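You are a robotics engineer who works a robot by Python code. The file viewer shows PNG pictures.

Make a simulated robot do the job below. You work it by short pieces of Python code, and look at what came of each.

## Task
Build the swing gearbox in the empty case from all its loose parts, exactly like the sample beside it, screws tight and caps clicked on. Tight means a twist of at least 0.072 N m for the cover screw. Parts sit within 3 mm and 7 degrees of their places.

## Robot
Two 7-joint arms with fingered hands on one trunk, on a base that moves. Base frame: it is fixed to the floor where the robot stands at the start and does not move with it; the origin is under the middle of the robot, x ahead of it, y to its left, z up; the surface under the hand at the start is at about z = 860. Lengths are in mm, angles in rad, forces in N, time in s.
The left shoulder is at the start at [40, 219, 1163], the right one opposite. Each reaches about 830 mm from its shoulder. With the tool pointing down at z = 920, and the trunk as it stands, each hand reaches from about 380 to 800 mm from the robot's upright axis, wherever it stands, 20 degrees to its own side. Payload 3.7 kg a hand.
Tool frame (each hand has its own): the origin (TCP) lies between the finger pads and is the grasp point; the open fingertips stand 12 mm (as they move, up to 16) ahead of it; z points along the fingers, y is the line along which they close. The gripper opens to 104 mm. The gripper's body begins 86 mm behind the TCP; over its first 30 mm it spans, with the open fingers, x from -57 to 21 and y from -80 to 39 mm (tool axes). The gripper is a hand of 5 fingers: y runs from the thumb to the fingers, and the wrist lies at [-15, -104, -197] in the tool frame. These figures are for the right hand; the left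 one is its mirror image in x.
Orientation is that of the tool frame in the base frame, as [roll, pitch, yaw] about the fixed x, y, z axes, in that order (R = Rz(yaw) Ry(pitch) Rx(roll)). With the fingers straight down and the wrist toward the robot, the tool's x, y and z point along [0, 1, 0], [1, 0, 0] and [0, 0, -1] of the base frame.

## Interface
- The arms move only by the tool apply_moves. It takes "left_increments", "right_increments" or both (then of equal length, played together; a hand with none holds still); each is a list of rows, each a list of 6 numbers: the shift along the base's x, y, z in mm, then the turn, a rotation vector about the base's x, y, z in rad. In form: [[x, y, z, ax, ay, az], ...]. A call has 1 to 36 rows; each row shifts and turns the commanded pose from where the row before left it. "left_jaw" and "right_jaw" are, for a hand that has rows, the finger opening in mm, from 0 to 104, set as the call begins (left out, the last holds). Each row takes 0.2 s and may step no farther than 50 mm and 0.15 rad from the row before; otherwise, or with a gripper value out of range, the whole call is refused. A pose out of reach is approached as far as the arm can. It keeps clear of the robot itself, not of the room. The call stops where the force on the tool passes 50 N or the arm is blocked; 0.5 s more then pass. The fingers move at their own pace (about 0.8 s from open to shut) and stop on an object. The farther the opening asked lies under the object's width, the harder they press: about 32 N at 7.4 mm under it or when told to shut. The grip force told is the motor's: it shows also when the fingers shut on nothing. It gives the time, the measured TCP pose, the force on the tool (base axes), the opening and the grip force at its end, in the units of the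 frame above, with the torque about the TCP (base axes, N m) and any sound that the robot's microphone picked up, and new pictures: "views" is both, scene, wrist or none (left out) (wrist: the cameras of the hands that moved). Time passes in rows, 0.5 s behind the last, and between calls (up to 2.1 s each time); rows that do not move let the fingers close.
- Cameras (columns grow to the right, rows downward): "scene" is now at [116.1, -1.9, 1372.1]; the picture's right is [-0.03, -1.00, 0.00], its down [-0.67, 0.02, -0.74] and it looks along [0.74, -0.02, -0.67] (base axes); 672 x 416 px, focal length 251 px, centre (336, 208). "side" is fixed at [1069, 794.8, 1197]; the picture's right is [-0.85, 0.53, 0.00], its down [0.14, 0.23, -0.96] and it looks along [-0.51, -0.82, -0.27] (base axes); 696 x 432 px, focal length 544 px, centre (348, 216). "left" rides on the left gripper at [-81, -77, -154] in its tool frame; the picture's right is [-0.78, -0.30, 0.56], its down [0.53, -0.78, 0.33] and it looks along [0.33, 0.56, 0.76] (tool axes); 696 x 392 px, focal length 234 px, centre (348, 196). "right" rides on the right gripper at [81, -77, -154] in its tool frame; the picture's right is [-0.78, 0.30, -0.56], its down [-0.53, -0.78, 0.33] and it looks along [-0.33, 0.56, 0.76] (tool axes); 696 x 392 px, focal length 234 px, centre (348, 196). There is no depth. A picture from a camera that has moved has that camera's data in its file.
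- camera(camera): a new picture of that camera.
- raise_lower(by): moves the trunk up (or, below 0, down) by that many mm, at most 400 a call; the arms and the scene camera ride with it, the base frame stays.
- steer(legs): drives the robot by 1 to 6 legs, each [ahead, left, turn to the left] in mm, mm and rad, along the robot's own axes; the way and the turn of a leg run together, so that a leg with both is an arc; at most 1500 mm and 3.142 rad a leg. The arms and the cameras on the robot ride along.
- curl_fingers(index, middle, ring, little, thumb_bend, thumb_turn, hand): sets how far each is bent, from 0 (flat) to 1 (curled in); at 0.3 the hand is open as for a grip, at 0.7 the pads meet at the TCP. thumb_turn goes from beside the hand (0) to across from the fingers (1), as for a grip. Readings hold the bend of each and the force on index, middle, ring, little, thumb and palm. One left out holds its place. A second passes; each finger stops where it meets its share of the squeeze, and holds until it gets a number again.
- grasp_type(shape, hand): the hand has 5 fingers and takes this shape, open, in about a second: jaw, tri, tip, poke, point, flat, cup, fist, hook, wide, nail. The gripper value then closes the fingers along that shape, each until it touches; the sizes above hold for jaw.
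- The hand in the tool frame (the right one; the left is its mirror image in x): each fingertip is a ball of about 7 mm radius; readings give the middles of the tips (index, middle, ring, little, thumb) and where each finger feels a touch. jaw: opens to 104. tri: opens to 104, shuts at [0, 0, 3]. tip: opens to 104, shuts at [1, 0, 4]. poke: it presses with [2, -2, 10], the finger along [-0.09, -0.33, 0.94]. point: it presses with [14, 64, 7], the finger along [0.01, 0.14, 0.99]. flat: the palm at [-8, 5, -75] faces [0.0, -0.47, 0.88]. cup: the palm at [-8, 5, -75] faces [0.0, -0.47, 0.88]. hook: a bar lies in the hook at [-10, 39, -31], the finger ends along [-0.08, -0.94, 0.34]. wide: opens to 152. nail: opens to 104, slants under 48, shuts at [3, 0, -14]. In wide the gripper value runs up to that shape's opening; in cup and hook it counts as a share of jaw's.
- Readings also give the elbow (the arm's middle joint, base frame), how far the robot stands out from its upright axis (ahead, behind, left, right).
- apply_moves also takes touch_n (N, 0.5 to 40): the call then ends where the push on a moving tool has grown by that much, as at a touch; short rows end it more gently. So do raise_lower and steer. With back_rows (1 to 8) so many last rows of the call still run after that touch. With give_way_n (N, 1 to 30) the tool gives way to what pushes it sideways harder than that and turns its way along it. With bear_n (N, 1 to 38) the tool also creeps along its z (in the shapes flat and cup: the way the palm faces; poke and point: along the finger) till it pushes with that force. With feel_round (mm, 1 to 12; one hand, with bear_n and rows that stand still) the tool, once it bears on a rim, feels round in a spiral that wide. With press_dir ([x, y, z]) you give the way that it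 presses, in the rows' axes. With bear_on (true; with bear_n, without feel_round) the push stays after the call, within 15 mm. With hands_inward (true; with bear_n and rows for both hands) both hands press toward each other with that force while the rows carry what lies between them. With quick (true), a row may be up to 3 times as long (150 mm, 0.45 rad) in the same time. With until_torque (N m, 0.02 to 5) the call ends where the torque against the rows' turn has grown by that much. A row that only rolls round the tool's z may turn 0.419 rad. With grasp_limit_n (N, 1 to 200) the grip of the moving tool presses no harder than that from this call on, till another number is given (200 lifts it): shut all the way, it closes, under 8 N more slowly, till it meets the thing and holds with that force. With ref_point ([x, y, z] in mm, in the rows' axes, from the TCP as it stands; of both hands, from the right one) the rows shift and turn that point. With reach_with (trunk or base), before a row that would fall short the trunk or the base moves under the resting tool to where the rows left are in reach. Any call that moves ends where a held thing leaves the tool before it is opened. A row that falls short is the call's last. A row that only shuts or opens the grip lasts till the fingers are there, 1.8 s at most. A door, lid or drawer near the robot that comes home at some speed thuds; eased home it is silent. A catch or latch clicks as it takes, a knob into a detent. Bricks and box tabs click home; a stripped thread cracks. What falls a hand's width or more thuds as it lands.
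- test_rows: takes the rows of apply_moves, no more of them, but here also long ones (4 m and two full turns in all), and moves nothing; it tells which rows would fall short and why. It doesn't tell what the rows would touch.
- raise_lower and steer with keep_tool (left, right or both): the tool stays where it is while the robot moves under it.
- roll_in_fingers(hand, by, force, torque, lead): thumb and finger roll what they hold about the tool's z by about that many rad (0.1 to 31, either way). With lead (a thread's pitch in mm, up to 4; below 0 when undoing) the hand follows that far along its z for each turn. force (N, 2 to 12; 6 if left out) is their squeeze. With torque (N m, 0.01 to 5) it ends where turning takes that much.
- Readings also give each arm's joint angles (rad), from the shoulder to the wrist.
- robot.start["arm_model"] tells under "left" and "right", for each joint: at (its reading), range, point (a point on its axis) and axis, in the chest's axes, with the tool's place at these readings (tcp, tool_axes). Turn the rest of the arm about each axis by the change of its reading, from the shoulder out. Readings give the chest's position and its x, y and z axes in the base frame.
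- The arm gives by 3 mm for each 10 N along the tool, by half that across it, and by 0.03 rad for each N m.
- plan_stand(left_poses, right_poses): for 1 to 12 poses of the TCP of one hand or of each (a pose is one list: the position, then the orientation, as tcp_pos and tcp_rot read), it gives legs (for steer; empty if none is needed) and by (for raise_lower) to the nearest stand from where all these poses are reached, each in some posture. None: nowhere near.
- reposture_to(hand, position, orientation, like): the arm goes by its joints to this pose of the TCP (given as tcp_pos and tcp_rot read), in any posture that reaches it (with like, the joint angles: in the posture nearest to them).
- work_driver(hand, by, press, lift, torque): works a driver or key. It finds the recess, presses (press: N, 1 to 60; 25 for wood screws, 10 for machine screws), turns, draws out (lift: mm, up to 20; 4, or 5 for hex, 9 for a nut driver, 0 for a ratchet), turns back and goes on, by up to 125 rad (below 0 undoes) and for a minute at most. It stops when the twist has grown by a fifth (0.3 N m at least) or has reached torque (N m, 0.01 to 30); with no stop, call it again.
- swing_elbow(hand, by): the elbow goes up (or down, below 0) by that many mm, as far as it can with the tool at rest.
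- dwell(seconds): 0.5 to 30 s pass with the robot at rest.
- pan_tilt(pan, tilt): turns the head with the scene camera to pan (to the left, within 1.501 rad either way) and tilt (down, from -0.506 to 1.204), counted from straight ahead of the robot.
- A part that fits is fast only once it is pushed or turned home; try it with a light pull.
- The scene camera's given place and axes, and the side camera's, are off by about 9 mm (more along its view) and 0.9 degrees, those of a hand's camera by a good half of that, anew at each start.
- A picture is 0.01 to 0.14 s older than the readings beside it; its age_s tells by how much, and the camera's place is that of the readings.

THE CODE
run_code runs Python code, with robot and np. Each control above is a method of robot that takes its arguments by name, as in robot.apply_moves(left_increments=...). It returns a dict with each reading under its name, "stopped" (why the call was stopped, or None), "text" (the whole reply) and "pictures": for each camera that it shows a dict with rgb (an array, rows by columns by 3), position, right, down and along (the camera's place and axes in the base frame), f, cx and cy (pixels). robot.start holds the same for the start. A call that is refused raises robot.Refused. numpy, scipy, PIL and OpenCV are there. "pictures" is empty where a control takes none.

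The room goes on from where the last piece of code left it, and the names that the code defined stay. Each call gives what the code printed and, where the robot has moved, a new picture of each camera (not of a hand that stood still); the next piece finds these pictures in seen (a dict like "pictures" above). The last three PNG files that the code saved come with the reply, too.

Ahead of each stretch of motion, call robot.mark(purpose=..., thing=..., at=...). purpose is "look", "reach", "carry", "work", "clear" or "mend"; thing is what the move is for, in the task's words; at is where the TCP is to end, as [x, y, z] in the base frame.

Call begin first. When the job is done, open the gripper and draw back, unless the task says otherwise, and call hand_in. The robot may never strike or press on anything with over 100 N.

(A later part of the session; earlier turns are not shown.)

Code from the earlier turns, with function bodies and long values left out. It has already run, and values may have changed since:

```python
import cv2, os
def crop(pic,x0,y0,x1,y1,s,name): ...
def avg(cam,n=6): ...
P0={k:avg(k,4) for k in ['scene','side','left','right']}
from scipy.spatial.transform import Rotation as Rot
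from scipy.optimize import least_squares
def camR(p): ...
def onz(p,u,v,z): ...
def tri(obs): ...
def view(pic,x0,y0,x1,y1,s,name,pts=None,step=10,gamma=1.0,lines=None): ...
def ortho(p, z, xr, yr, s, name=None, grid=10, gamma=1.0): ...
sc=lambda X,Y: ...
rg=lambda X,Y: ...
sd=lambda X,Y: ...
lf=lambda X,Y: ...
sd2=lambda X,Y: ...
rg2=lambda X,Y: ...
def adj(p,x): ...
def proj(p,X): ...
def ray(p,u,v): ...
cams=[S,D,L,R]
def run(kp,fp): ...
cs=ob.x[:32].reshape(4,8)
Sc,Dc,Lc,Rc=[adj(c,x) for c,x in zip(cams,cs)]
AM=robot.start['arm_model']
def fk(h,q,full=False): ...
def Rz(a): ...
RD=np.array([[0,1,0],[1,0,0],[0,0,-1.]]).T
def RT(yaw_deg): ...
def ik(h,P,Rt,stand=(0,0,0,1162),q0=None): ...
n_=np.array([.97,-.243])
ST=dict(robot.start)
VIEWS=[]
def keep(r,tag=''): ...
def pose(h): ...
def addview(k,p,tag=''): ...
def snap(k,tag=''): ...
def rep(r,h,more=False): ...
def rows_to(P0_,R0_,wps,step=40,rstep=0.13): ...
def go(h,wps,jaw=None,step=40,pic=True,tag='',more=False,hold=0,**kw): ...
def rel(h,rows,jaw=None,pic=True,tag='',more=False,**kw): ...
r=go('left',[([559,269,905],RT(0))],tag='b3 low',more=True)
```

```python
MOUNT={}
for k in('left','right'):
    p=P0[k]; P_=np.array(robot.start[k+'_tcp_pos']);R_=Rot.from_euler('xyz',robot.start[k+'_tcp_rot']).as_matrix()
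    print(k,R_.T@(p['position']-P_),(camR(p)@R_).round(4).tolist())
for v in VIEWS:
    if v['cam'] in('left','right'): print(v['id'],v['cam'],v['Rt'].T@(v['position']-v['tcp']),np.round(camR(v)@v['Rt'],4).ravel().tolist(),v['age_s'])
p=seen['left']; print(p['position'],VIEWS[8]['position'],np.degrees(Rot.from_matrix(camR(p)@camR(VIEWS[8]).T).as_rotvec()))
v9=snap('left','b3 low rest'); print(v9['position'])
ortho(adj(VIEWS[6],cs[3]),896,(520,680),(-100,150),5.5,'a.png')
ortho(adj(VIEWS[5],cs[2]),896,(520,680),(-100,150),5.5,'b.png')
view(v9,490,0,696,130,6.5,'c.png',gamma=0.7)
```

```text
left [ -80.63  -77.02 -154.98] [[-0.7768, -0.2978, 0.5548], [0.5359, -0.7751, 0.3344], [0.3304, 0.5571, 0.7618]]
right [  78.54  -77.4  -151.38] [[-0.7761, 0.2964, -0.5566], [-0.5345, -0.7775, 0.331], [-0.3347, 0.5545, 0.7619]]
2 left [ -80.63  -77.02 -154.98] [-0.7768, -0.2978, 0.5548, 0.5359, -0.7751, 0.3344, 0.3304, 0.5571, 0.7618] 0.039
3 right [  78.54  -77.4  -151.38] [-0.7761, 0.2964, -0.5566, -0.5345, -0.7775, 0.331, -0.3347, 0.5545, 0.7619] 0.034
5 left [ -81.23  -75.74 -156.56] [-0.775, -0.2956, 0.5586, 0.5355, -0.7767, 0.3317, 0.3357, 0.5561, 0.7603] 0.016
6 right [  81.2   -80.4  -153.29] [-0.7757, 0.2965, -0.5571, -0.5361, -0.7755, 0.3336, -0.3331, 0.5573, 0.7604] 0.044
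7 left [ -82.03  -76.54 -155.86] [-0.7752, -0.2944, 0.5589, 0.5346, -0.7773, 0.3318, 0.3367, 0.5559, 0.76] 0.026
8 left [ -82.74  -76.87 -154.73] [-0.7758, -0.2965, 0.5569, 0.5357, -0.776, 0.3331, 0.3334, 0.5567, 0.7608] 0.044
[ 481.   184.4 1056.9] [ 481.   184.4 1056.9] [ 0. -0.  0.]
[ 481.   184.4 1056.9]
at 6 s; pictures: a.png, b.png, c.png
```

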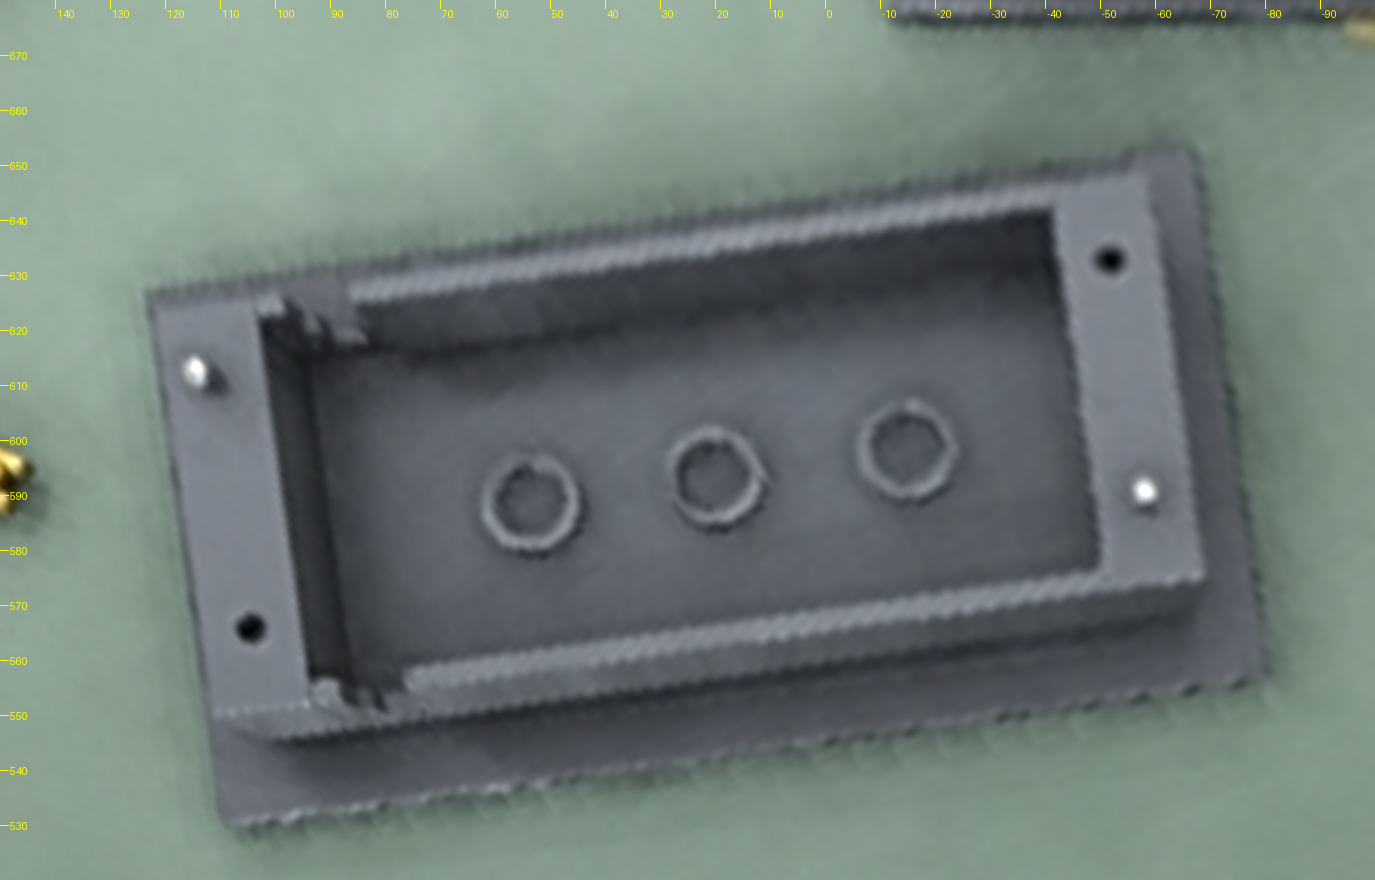

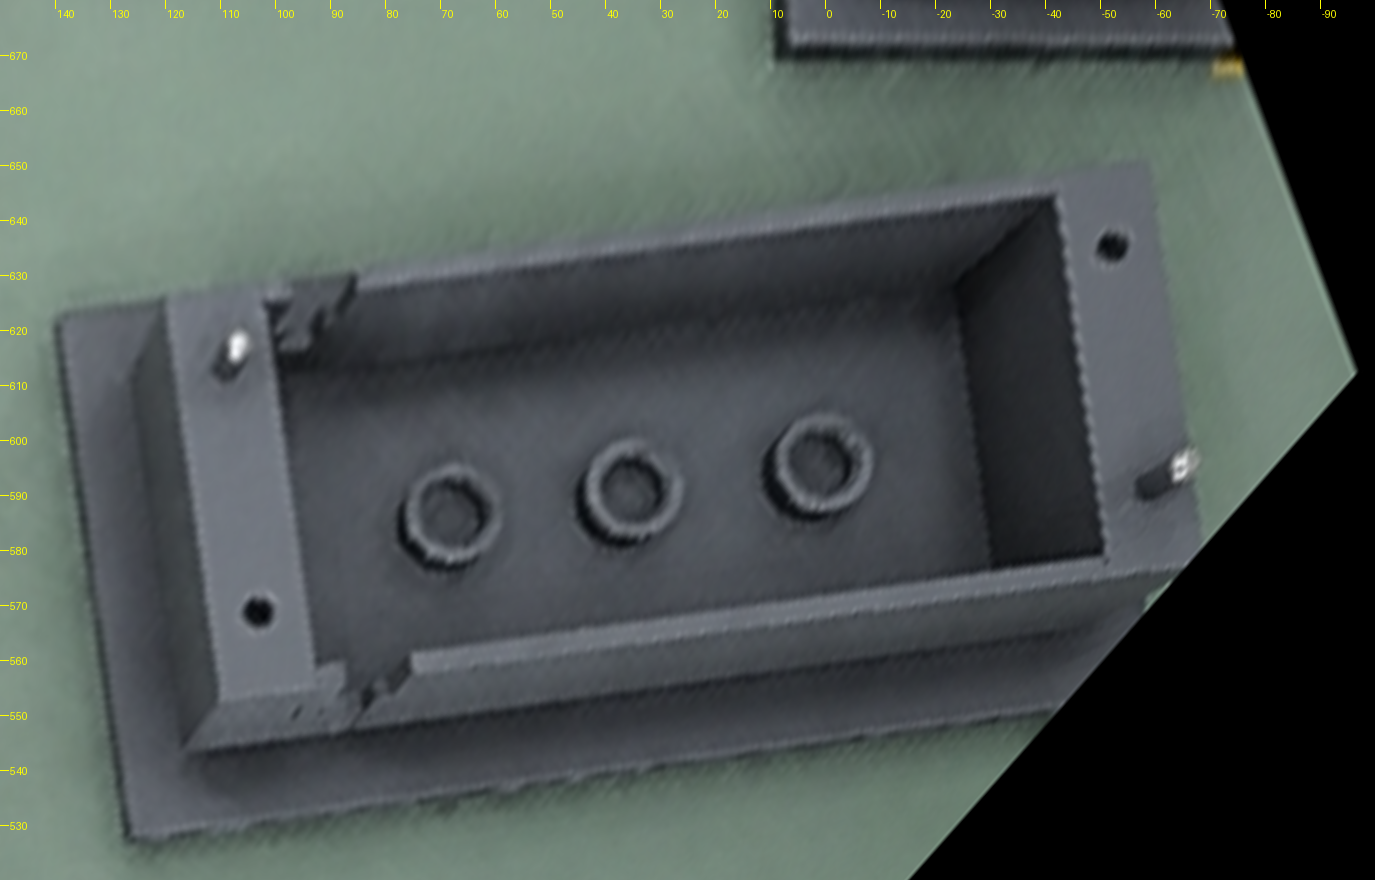

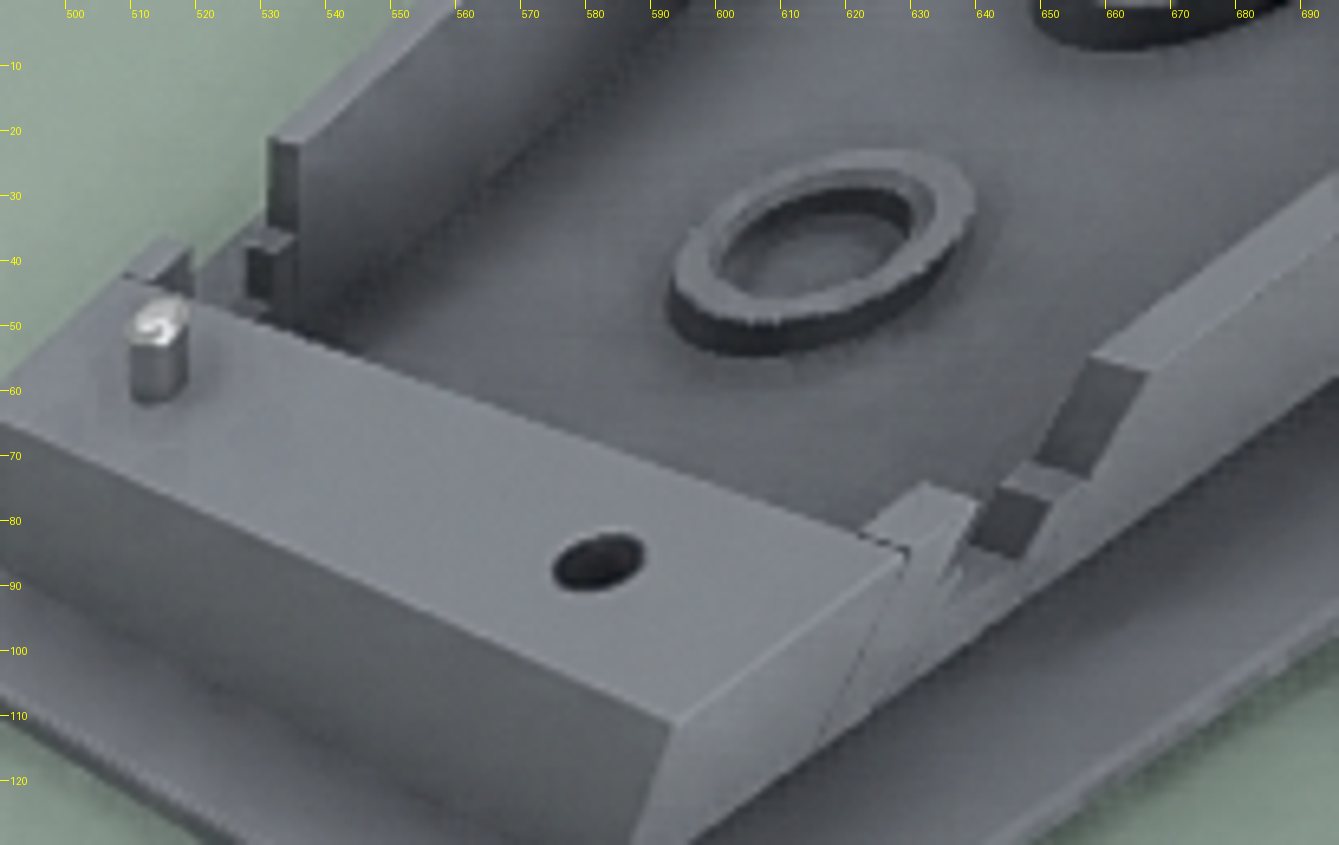

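```python
from scipy.ndimage import map_coordinates, gaussian_filter
for i in (2,5,7,9): print(i,VIEWS[i]['position'],VIEWS[i]['tcp'])
DIM=dict(cx=600.5,cy=24.,th=np.radians(7.9),zt=896.,hw=37.,hl=91.,ihw=33.,ihl=73.,bw=51.,bl=102.,db=28.5,dr=22.,r1=34.,r2=-1.5,r3=-38.8,ro=9.,ha=23.,hb=82.,hr=2.7,df=26.)
def c2w(d,pts):
    pts=np.atleast_2d(np.asarray(pts,float)); return pts@Rz(d['th']).T+[d['cx'],d['cy'],d['zt']]
def w2c(d,pts):
    return (np.atleast_2d(np.asarray(pts,float))-[d['cx'],d['cy'],d['zt']])@Rz(d['th'])
def seg(a,b,n):
    a=np.array(a,float);b=np.array(b,float);t=(np.arange(n)+.5)/n
    return a+np.outer(t,b-a),np.tile((b-a)/np.linalg.norm(b-a),(n,1))
def circ(c,r,n):
    t=np.arange(n)*2*np.pi/n
    return np.array(c,float)+r*np.c_[np.cos(t),np.sin(t),0*t],np.c_[-np.sin(t),np.cos(t),0*t]
def case_edges(d):
    E=[];G=[]
    def add(g,e): E.append(e);G.extend([g]*len(e[0]))
    for s in(1,-1):
        add('top',seg([s*d['hw'],-88,0],[s*d['hw'],52,0],28)); add('top',seg([s*d['hw'],76,0],[s*d['hw'],88,0],4))
        add('top',seg([-34,s*d['hl'],0],[34,s*d['hl'],0],16))
        add('in',seg([s*d['ihw'],-70,0],[s*d['ihw'],52,0],24)); add('in',seg([-30,s*d['ihl'],0],[30,s*d['ihl'],0],14))
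        add('base',seg([s*d['bw'],-98,-d['db']],[s*d['bw'],98,-d['db']],30)); add('base',seg([-48,s*d['bl'],-d['db']],[48,s*d['bl'],-d['db']],16))
        add('hole',circ([-s*d['ha'],s*d['hb'],0],d['hr'],12))
        for s2 in (1,-1): add('vert',seg([s*d['hw'],s2*d['hl'],-3],[s*d['hw'],s2*d['hl'],-24],6))
    for k in('r1','r2','r3'): add(k,circ([0,d[k],-d['dr']],d['ro'],20))
    return np.vstack([e[0] for e in E]),np.vstack([e[1] for e in E]),np.array(G)
def hidden(d,pts,camc):
    B=[([-d['hw'],-d['hl'],-30],[-d['ihw'],d['hl'],0]),([d['ihw'],-d['hl'],-30],[d['hw'],d['hl'],0]),([-d['hw'],d['ihl'],-30],[d['hw'],d['hl'],0]),([-d['hw'],-d['hl'],-30],[d['hw'],-d['ihl'],0])]
    D_=camc-pts; L_=np.linalg.norm(D_,axis=1); D_=D_/L_[:,None]; hid=np.zeros(len(pts),bool)
    for lo,hi in B:
        g=np.where(pts[:,2:3]<-25.9,1.5,np.where((np.abs(pts[:,0:1])<12)&(pts[:,2:3]<-10),1.5,-0.3))
        t1=(np.array(lo)-g-pts)/D_;t2=(np.array(hi)+g-pts)/D_
        tn=np.minimum(t1,t2).max(1);tf=np.maximum(t1,t2).min(1)
        hid|=(tf>np.maximum(tn,0.2))
    return hid
HANDPOLY=np.array([(0,250),(60,255),(80,232),(240,138),(290,140),(335,170),(365,215),(385,262),(378,295),(330,318),(250,300),(200,392),(0,392)],np.int32)
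def handmask(p,uv):
    if p['cam'] not in('left','right'): return np.zeros(len(uv),bool)
    poly=HANDPOLY
    if abs(p['tips'][4][1])>35: poly=np.array([(0,250),(60,255),(80,232),(240,138),(290,140),(352,170),(352,200),(335,250),(360,290),(402,318),(398,348),(330,325),(250,300),(200,392),(0,392)],np.int32)
    q=uv.copy()
    if p['cam']=='right': q=np.c_[696-uv[:,0],uv[:,1]]
    m=np.array([cv2.pointPolygonTest(poly,(float(a),float(b)),True)>-(18 if p['cam']=='right' else 6) for a,b in q])
    return m
def edge_search(p,uv,nrm,w=2.5,thr=3.0):
    im=np.asarray(p['rgb'],float); ts=np.arange(-w-1,w+1.01,0.25); tg=np.c_[-nrm[:,1],nrm[:,0]]
    prof=0
    for o in(-1,0,1):
        xy=uv[:,None,:]+ts[None,:,None]*nrm[:,None,:]+o*tg[:,None,:]*0.8-0.5
        prof=prof+np.stack([map_coordinates(im[...,c],[xy[...,1],xy[...,0]],order=1,mode='nearest') for c in range(3)],-1)/3
    g=np.linalg.norm(prof[:,4:]-prof[:,:-4],axis=-1)/np.sqrt(3); tt=ts[2:-2]
    g=gaussian_filter(g,(0,1.0))
    sc_=g*np.exp(-tt**2/(2*(w*0.9)**2)); j=sc_.argmax(1); off=np.zeros(len(uv)); ok=np.zeros(len(uv),bool); st=np.zeros(len(uv))
    for i,k in enumerate(j):
        while 0<k<len(tt)-1 and (g[i,k+1]>g[i,k] or g[i,k-1]>g[i,k]): k=k+1 if g[i,k+1]>g[i,k-1] else k-1
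        if 0<k<len(tt)-1 and g[i,k]>thr:
            a,b,c=g[i,k-1:k+2]; off[i]=tt[k]+0.25*0.5*(a-c)/(a-2*b+c-1e-9); ok[i]=True; st[i]=b
    return off,ok,st
def measure(p,q,d,w,groups=None,extra_mask=None):
    pts,tg,G=case_edges(d); W=c2w(d,pts); uv=proj(q,W); uv2=proj(q,W+tg@Rz(d['th']).T*0.2)
    t=uv2-uv;t/=np.linalg.norm(t,axis=1)[:,None]; nrm=np.c_[-t[:,1],t[:,0]]
    Hh,Ww=p['rgb'].shape[:2]
    ok=(uv[:,0]>5)&(uv[:,0]<Ww-5)&(uv[:,1]>5)&(uv[:,1]<Hh-5)&(((W-q['position'])@q['along'])>20)
    ok&=~hidden(d,pts,w2c(d,q['position'])[0]); ok&=~handmask(p,uv)
    if groups is not None: ok&=np.isin(G,groups)
    if extra_mask is not None: ok&=~extra_mask(uv)
    off,o2,st=edge_search(p,uv,nrm,w); ok&=o2
    return np.where(ok)[0],(uv+off[:,None]*nrm)[ok],nrm[ok]
def mount_adj(p,m,e=None):
    # m: dx,dy,dz (camera axes), rx,ry,rz (camera axes), k1, df ; e: per view world shift+rot
    q=dict(p); Rm=Rot.from_rotvec(m[3:6]).as_matrix()@camR(p); pos=p['position']+camR(p).T@m[:3]
    if e is not None: pos=pos+e[:3]; Rm=Rm@Rot.from_rotvec(e[3:6]).as_matrix().T
    q['right'],q['down'],q['along']=Rm;q['position']=pos;q['k1']=m[6];q['f']=p['f']*(1+m[7]); return q
# start values from the point fit
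MT={}
for k,c,x in zip(['scene','side','left','right'],cams,cs):
    Rm=Rot.from_rotvec(x[3:6]).as_matrix(); MT[k]=np.r_[x[:6],0,0]
    q=dict(c); q['right'],q['down'],q['along']=Rm@camR(c)
print(MT)
def overlay(p,q,d,box,s,name,gamma=0.8):
    pts,tg,G=case_edges(d); vis=~hidden(d,pts,w2c(d,q['position'])[0]); view(p,*box,s,name,pts=proj(q,c2w(d,pts[vis])),step=20,gamma=gamma)
overlay(VIEWS[7],mount_adj(VIEWS[7],MT['left']),DIM,(460,0,696,210),5,'a.png')
overlay(VIEWS[9],mount_adj(VIEWS[9],MT['left']),DIM,(450,0,696,190),5,'b.png')
overlay(VIEWS[6],mount_adj(VIEWS[6],MT['right']),DIM,(55,125,270,260),6,'c.png')
```

```text
2 [ 373.1  196.9 1277.6] [ 449.7  277.7 1122.5]
5 [ 426.8  197.5 1218. ] [ 502.2  278.2 1061. ]
7 [ 477.4  187.6 1124.6] [553.6 269.1 968.3]
9 [ 481.   184.4 1056.9] [558.8 268.  903.1]
{'scene': array([ 7.95,  0.97, -3.57, -0.  ,  0.  , -0.  ,  0.  ,  0.  ]), 'side': array([ 0.62, -1.95,  1.6 , -0.  ,  0.  , -0.  ,  0.  ,  0.  ]), 'left': array([ 0.9 ,  1.32, 11.8 , -0.  ,  0.  , -0.01,  0.  ,  0.  ]), 'right': array([ 1.  , -2.51, -1.74,  0.  ,  0.  ,  0.  ,  0.  ,  0.  ])}
at 6 s; pictures: a.png, b.png, c.png
```

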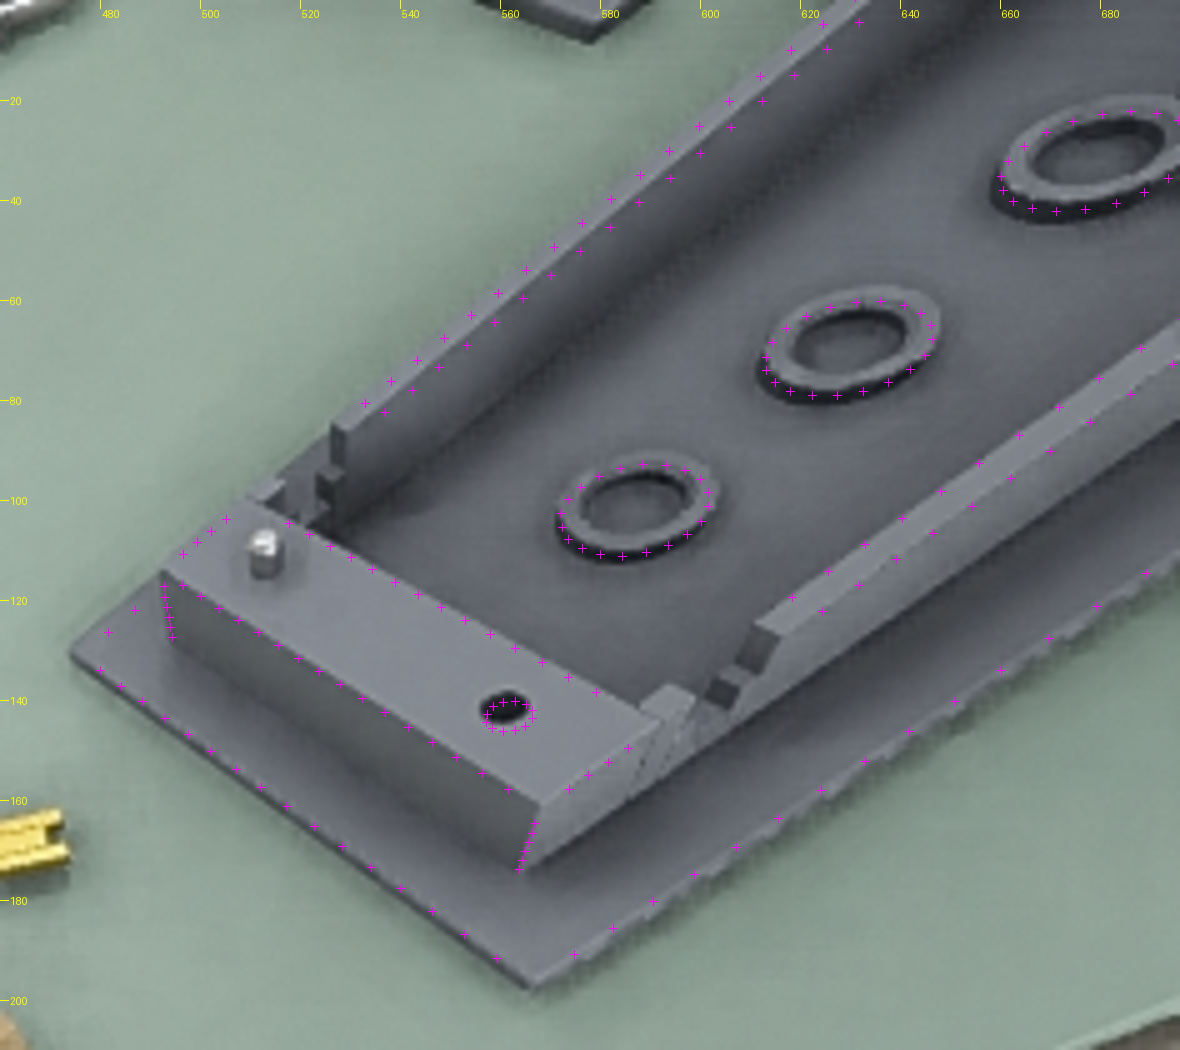

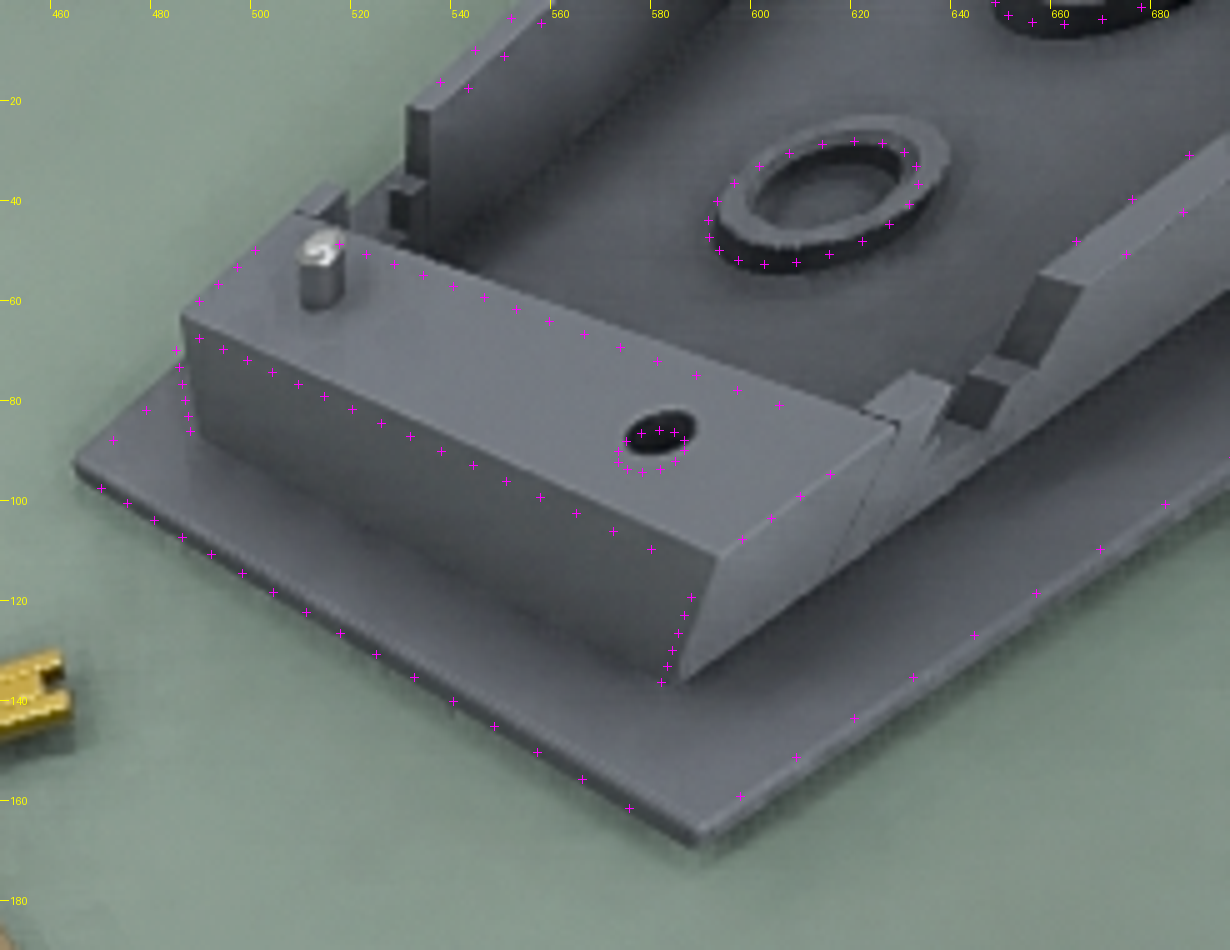

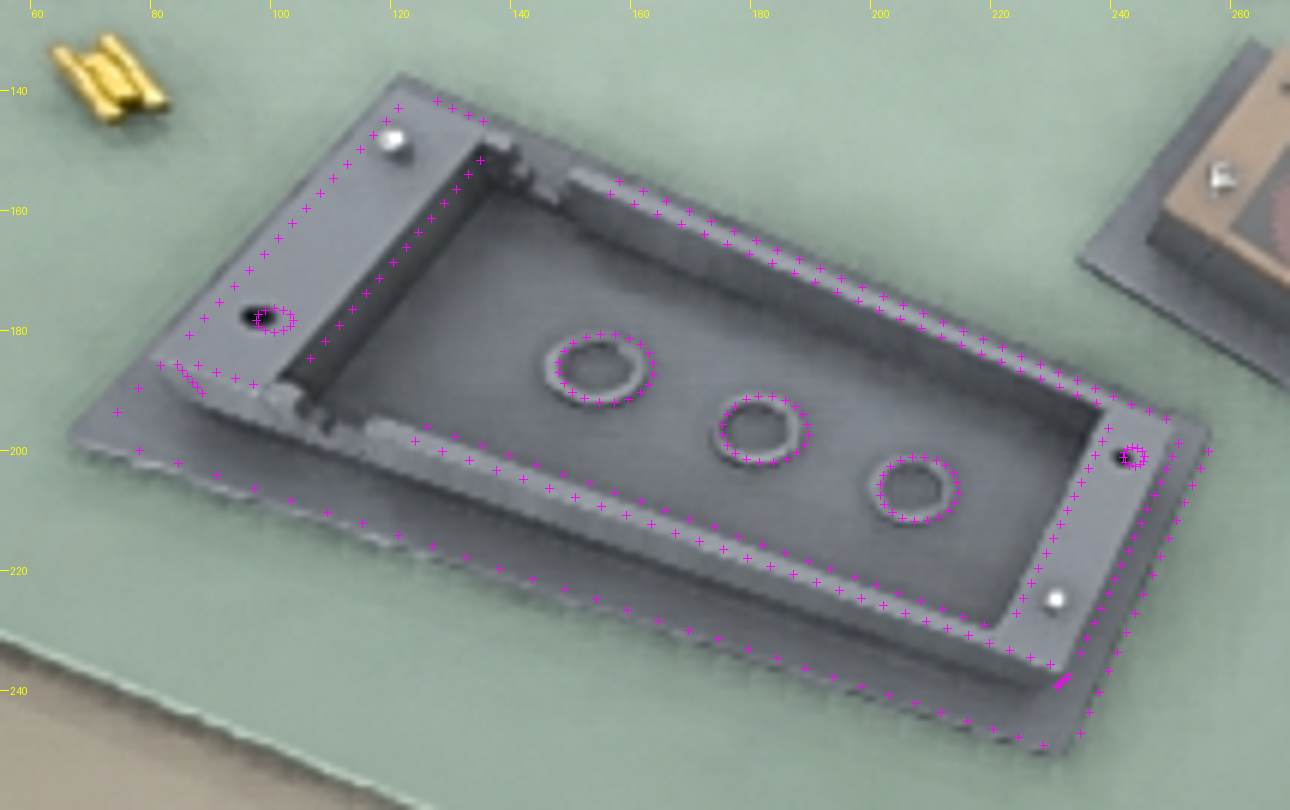

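```python
EV={}  # per view pose error
def qv(p): return mount_adj(p,MT[p['cam']],EV.get(p['id'],np.zeros(6)))
def fit_view(p,d,ws=(5,3,2,1.5),sig=(1.5,0.004),groups=None,extra_mask=None,pts3=None,verbose=True):
    e=EV.get(p['id'],np.zeros(6)).copy()
    pts=c2w(d,case_edges(d)[0])
    for w in ws:
        q=mount_adj(p,MT[p['cam']],e); I,uv,nr=measure(p,q,d,w,groups,extra_mask)
        def res(e):
            q=mount_adj(p,MT[p['cam']],e); r=((proj(q,pts[I])-uv)*nr).sum(1)/0.4
            r=np.sign(r)*np.sqrt(2*np.log1p(r**2/2/(w/1.5)**2))*(w/1.5)
            return np.r_[r,e[:3]/sig[0],e[3:]/sig[1]]
        e=least_squares(res,e,x_scale=[1,1,1,.003,.003,.003]).x
    EV[p['id']]=e; q=qv(p); r=((proj(q,pts[I])-uv)*nr).sum(1)
    if verbose: print('view',p['id'],p['cam'],'n',len(I),'med',np.median(np.abs(r)).round(2),'e',e[:3],e[3:]*1000)
    return q
USE=[1,2,3,5,6,7,9]
for i in USE: fit_view(VIEWS[i],DIM,sig=(3,0.006))
DK=['cx','cy','th','zt','hw','hl','ihw','ihl','bw','bl','db','dr','r1','r2','r3','ro','ha','hb','hr']
PTS={}  # name -> list of (view id,u,v)
PX={}
def joint(use,w=1.5,sig=(1.0,0.002),kp=0.01,fp=0.01,dk=DK):
    global DIM
    M=[measure(VIEWS[i],qv(VIEWS[i]),DIM,w) for i in use]
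    ck=['side','left','right']
    v0=np.r_[[DIM[k] for k in dk],np.concatenate([MT[k] for k in ck]),np.concatenate([EV.get(i,np.zeros(6)) for i in use])]
    nd=len(dk)
    def unpack(v):
        d=dict(DIM);d.update(zip(dk,v[:nd])); m=dict(zip(ck,v[nd:nd+24].reshape(3,8))); return d,m,v[nd+24:].reshape(-1,6)
    def res(v):
        d,m,es=unpack(v); pts=c2w(d,case_edges(d)[0]); R_=[]
        for i,(I,uv,nr),e in zip(use,M,es):
            p=VIEWS[i]; q=mount_adj(p,m[p['cam']],e); r=((proj(q,pts[I])-uv)*nr).sum(1)/0.4
            R_.append(np.sign(r)*np.sqrt(2*np.log1p(r**2/2)))
            k=100 if p['cam']=='side' else 1
            R_.append(np.r_[e[:3]/sig[0],e[3:]/sig[1]]*k)
        for k in ck:
            s=1 if k=='side' else .55; x=m[k]
            R_.append(np.r_[x[:2]/(5*s),x[2]/(9*s),x[3:6]/(.009*s),x[6]/kp,x[7]/fp])
        return np.concatenate(R_)
    xs=np.r_[[0.003 if k=='th' else 1 for k in dk],np.tile([1,1,1,.003,.003,.003,kp,fp],3),np.tile([1,1,1,.003,.003,.003],len(use))]
    o=least_squares(res,v0,x_scale=xs,max_nfev=25)
    d,m,es=unpack(o.x); DIM=d; MT.update(m)
    for i,e in zip(use,es): EV[i]=e
    return o
EV[1]=np.zeros(6)
for w in(3,2,1.5,1.5): o=joint(USE,w)
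print(o.cost,len(o.fun)); print({k:round(float(v),3) for k,v in DIM.items()})
for k in ['side','left','right']: print(k,MT[k]*[1,1,1,1000,1000,1000,100,100])
for i in USE: print(i,EV[i]*[1,1,1,1000,1000,1000])
overlay(VIEWS[1],qv(VIEWS[1]),DIM,(280,215,420,295),9,'a.png')
overlay(VIEWS[9],qv(VIEWS[9]),DIM,(450,0,696,190),5,'b.png')
overlay(VIEWS[6],qv(VIEWS[6]),DIM,(55,125,270,260),6,'c.png')
```

```text
view 1 side n 263 med 0.21 e [ 1.06 -0.12  0.93] [-2.17 -3.77 -2.56]
view 2 left n 299 med 0.18 e [ 1.2   5.23 -3.93] [-11.86  -3.14  -5.76]
view 3 right n 316 med 0.21 e [ 1.24 -2.89  0.11] [5.79 1.16 2.91]
view 5 left n 296 med 0.23 e [-0.71  3.07 -6.41] [-15.17  -5.22  -3.05]
view 6 right n 314 med 0.23 e [ 5.42 -5.94 -1.84] [9.76 8.46 2.26]
view 7 left n 189 med 0.19 e [ 0.66  0.05 -5.51] [-6.07 -3.08 -1.8 ]
view 9 left n 106 med 0.24 e [ 0.43  0.77 -3.37] [-2.83 -4.32  0.65]
454.35952603615425 1911
{'cx': 598.013, 'cy': 24.167, 'th': 0.143, 'zt': 900.693, 'hw': 36.931, 'hl': 90.097, 'ihw': 33.029, 'ihl': 72.192, 'bw': 52.249, 'bl': 102.234, 'db': 26.582, 'dr': 24.322, 'r1': 32.833, 'r2': -2.173, 'r3': -39.423, 'ro': 7.708, 'ha': 22.008, 'hb': 81.077, 'hr': 2.58, 'df': 26.0}
side [ 1.01 -5.72  7.05 -4.64  2.65 -1.07  0.09  0.03]
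left [-0.51  0.91  8.08  1.64 -1.29 -4.68  0.34  0.13]
right [ 0.98  0.33  0.01 -2.03  1.97  3.05 -0.56  0.28]
1 [-0. -0.  0. -0.  0.  0.]
2 [ 1.    0.8   0.57 -0.7  -1.45 -0.69]
3 [-0.69  0.45  0.73  0.57 -0.24  1.  ]
5 [-0.41 -0.55  0.05 -1.68  0.72  0.69]
6 [ 0.69 -0.57 -0.67 -0.5   0.32 -0.33]
7 [-0.1  -0.66 -1.2   0.37  0.47 -0.07]
9 [-0.38  0.64  0.33  2.36  0.84 -0.4 ]
at 6 s; pictures: a.png, b.png, c.png
```

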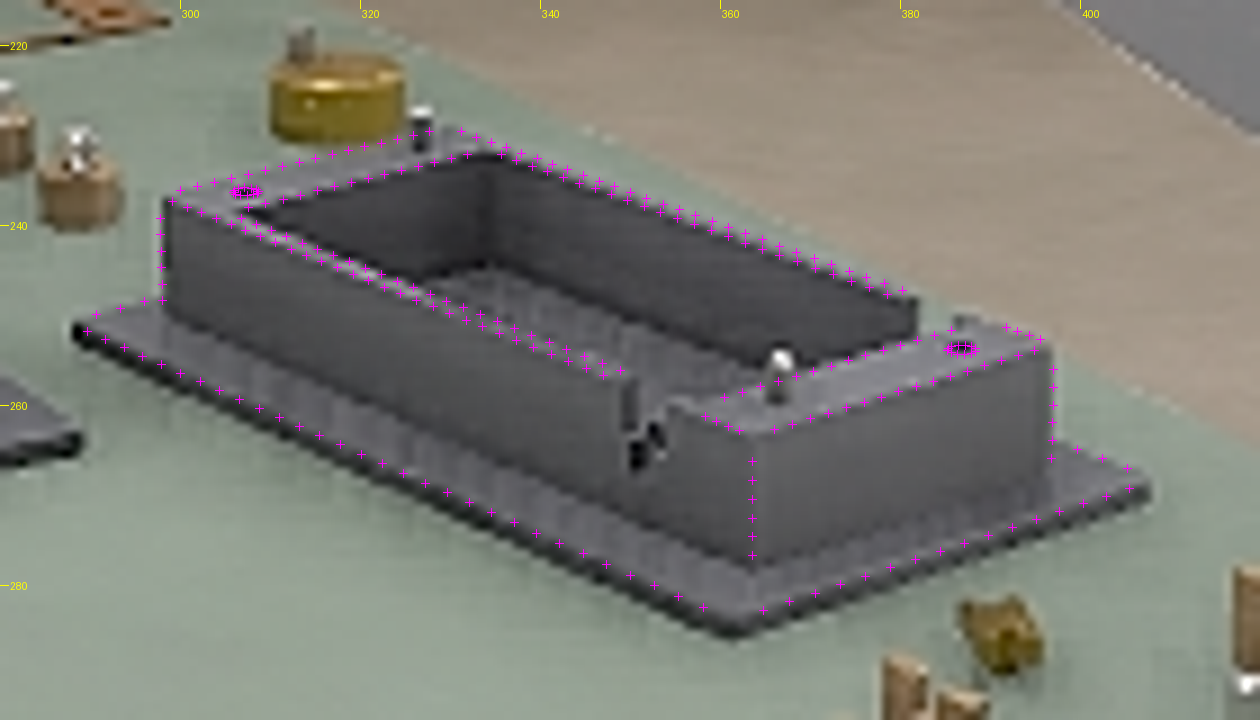

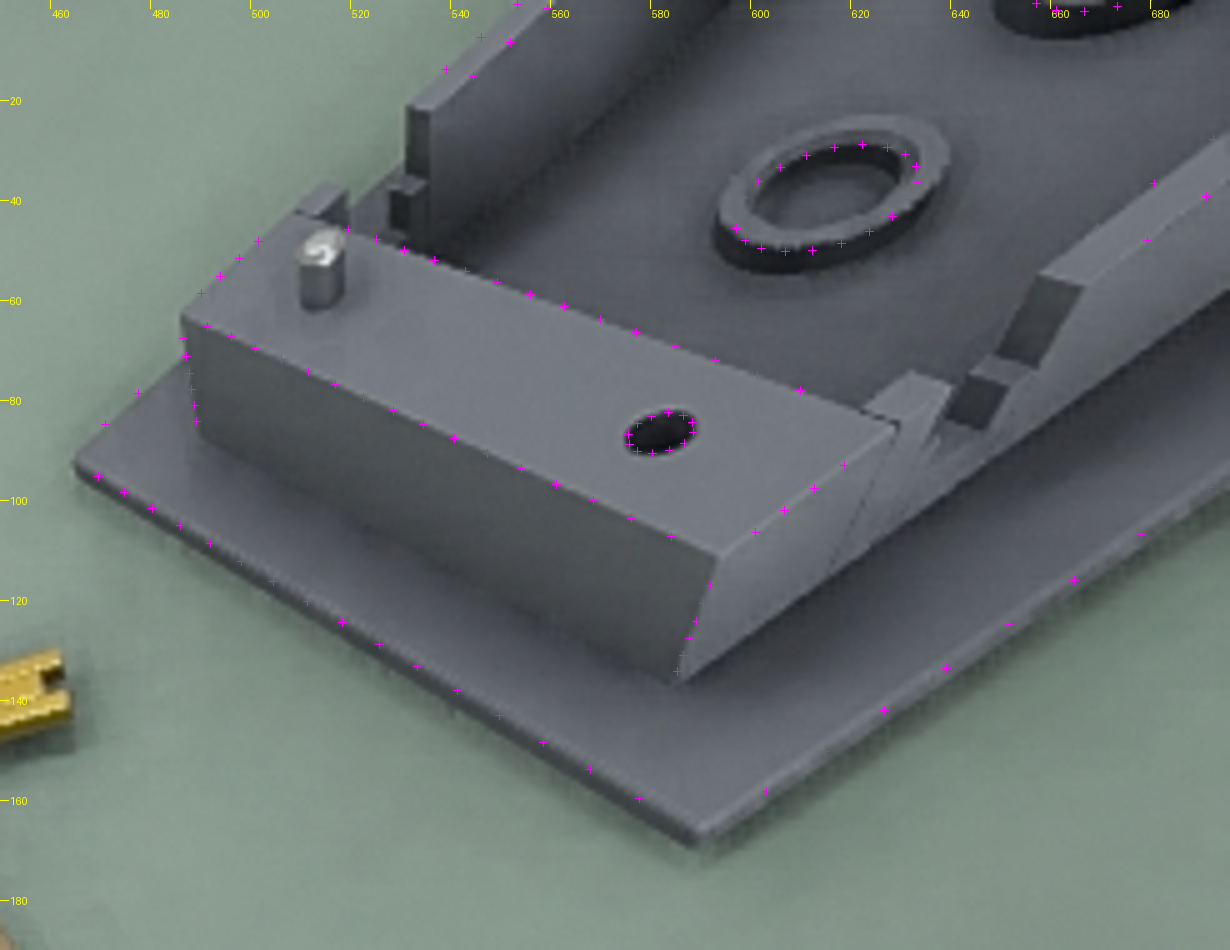

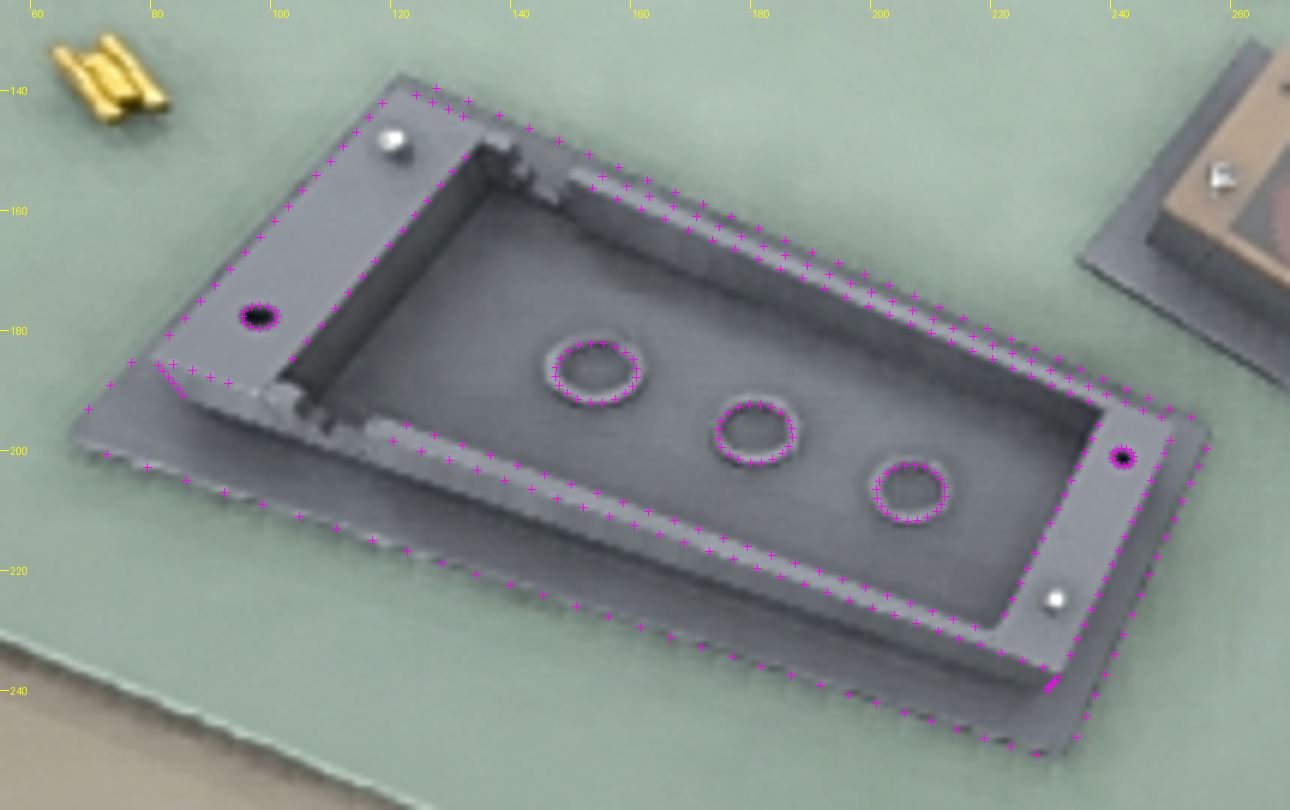

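```python
def edge_search(p,uv,nrm,w=2.5,thr=3.0,pol=None):
    im=np.asarray(p['rgb'],float); ts=np.arange(-w-1,w+1.01,0.25); tg=np.c_[-nrm[:,1],nrm[:,0]]
    prof=0
    for o in(-1,0,1):
        xy=uv[:,None,:]+ts[None,:,None]*nrm[:,None,:]+o*tg[:,None,:]*0.6-0.5
        prof=prof+np.stack([map_coordinates(im[...,c],[xy[...,1],xy[...,0]],order=1,mode='nearest') for c in range(3)],-1)/3
    df=prof[:,4:]-prof[:,:-4]
    g=np.linalg.norm(df,axis=-1)/np.sqrt(3); tt=ts[2:-2]
    if pol is not None: g=np.where((pol[:,None]!=0)&(df.mean(-1)*pol[:,None]<0),0,g)
    g=gaussian_filter(g,(0,1.0))
    sc_=g*np.exp(-tt**2/(2*(w*0.9)**2)); j=sc_.argmax(1); off=np.zeros(len(uv)); ok=np.zeros(len(uv),bool); st=np.zeros(len(uv))
    for i,k in enumerate(j):
        while 0<k<len(tt)-1 and (g[i,k+1]>g[i,k] or g[i,k-1]>g[i,k]): k=k+1 if g[i,k+1]>g[i,k-1] else k-1
        if 0<k<len(tt)-1 and g[i,k]>thr:
            a,b,c=g[i,k-1:k+2]; off[i]=tt[k]+0.25*0.5*(a-c)/(a-2*b+c-1e-9); ok[i]=True; st[i]=b
    return off,ok,st
def measure(p,q,d,w,groups=None,extra_mask=None):
    pts,tg,G=case_edges(d); W=c2w(d,pts); uv=proj(q,W); uv2=proj(q,W+tg@Rz(d['th']).T*0.2)
    t=uv2-uv;t/=np.linalg.norm(t,axis=1)[:,None]; nrm=np.c_[-t[:,1],t[:,0]]
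    Hh,Ww=p['rgb'].shape[:2]
    ok=(uv[:,0]>5)&(uv[:,0]<Ww-5)&(uv[:,1]>5)&(uv[:,1]<Hh-5)&(((W-q['position'])@q['along'])>20)
    ok&=~hidden(d,pts,w2c(d,q['position'])[0]); ok&=~handmask(p,uv)
    if groups is not None: ok&=np.isin(G,groups)
    if extra_mask is not None: ok&=~extra_mask(uv)
    pol=np.where(np.isin(G,['r1','r2','r3']),-1,0)   # normal points outward on circles
    off,o2,st=edge_search(p,uv,nrm,w,pol=pol); ok&=o2
    return np.where(ok)[0],(uv+off[:,None]*nrm)[ok],nrm[ok]
DIM.update(ro=9.2,dr=22.5)
for w in(2,1.5,1.5): o=joint(USE,w,kp=0.003,fp=0.003)
print(o.cost,len(o.fun)); print({k:round(float(v),3) for k,v in DIM.items()})
for k in ['side','left','right']: print(k,MT[k]*[1,1,1,1000,1000,1000,100,100])
overlay(VIEWS[9],qv(VIEWS[9]),DIM,(520,0,696,120),7,'a.png')
# nominal mount (mean of readings)
def nominal(k):
    vs=[v for v in VIEWS if v['cam']==k]
    return np.mean([v['Rt'].T@(v['position']-v['tcp']) for v in vs],0),Rot.from_matrix([camR(v)@v['Rt'] for v in vs]).mean().as_matrix()
print(nominal('left'))
NOM={'left':(np.array([-81.,-77,-154.5]),nominal('left')[1]),'right':(np.array([81.,-77,-154.]),nominal('right')[1])}
def toolcam(p):
    q=dict(p); t,Rm=NOM[p['cam']]; q['position']=t; q['right'],q['down'],q['along']=Rm
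    return mount_adj(q,MT[p['cam']])
def ballout(q,c,r,n=24):
    d=np.array(c)-q['position'];d/=np.linalg.norm(d);a=np.cross(d,[0,0,1.]);a/=np.linalg.norm(a);b=np.cross(d,a)
    t=np.linspace(0,2*np.pi,n+1); return proj(q,np.array(c)+r*(np.outer(np.cos(t),a)+np.outer(np.sin(t),b)))
for i,nm in((9,'b.png'),(5,'c.png')):
    p=VIEWS[i];q=toolcam(p); box=(310,190,400,300) if i==9 else (290,150,420,360)
    view(p,*box,10 if i==9 else 6,nm,lines=[ballout(q,p['tips'][j],7) for j in(0,4)],gamma=0.6)
```

```text
407.1552127392629 1937
{'cx': 597.195, 'cy': 24.324, 'th': 0.141, 'zt': 900.676, 'hw': 36.974, 'hl': 90.27, 'ihw': 33.077, 'ihl': 72.328, 'bw': 52.131, 'bl': 102.327, 'db': 26.627, 'dr': 21.144, 'r1': 33.119, 'r2': -2.059, 'r3': -39.137, 'ro': 9.385, 'ha': 22.041, 'hb': 81.209, 'hr': 2.609, 'df': 26.0}
side [ 0.71 -5.18  7.11 -5.32  1.43 -1.7   0.01  0.  ]
left [ 0.65  2.28  8.61 -1.19  1.61 -3.66  0.04  0.07]
right [ 1.99 -1.14 -1.3   2.68  3.11  4.19 -0.27 -0.02]
(array([ -81.87,  -76.61, -155.37]), array([[-0.78, -0.3 ,  0.56],
       [ 0.54, -0.78,  0.33],
       [ 0.33,  0.56,  0.76]]))
at 6 s; pictures: a.png, b.png, c.png
```

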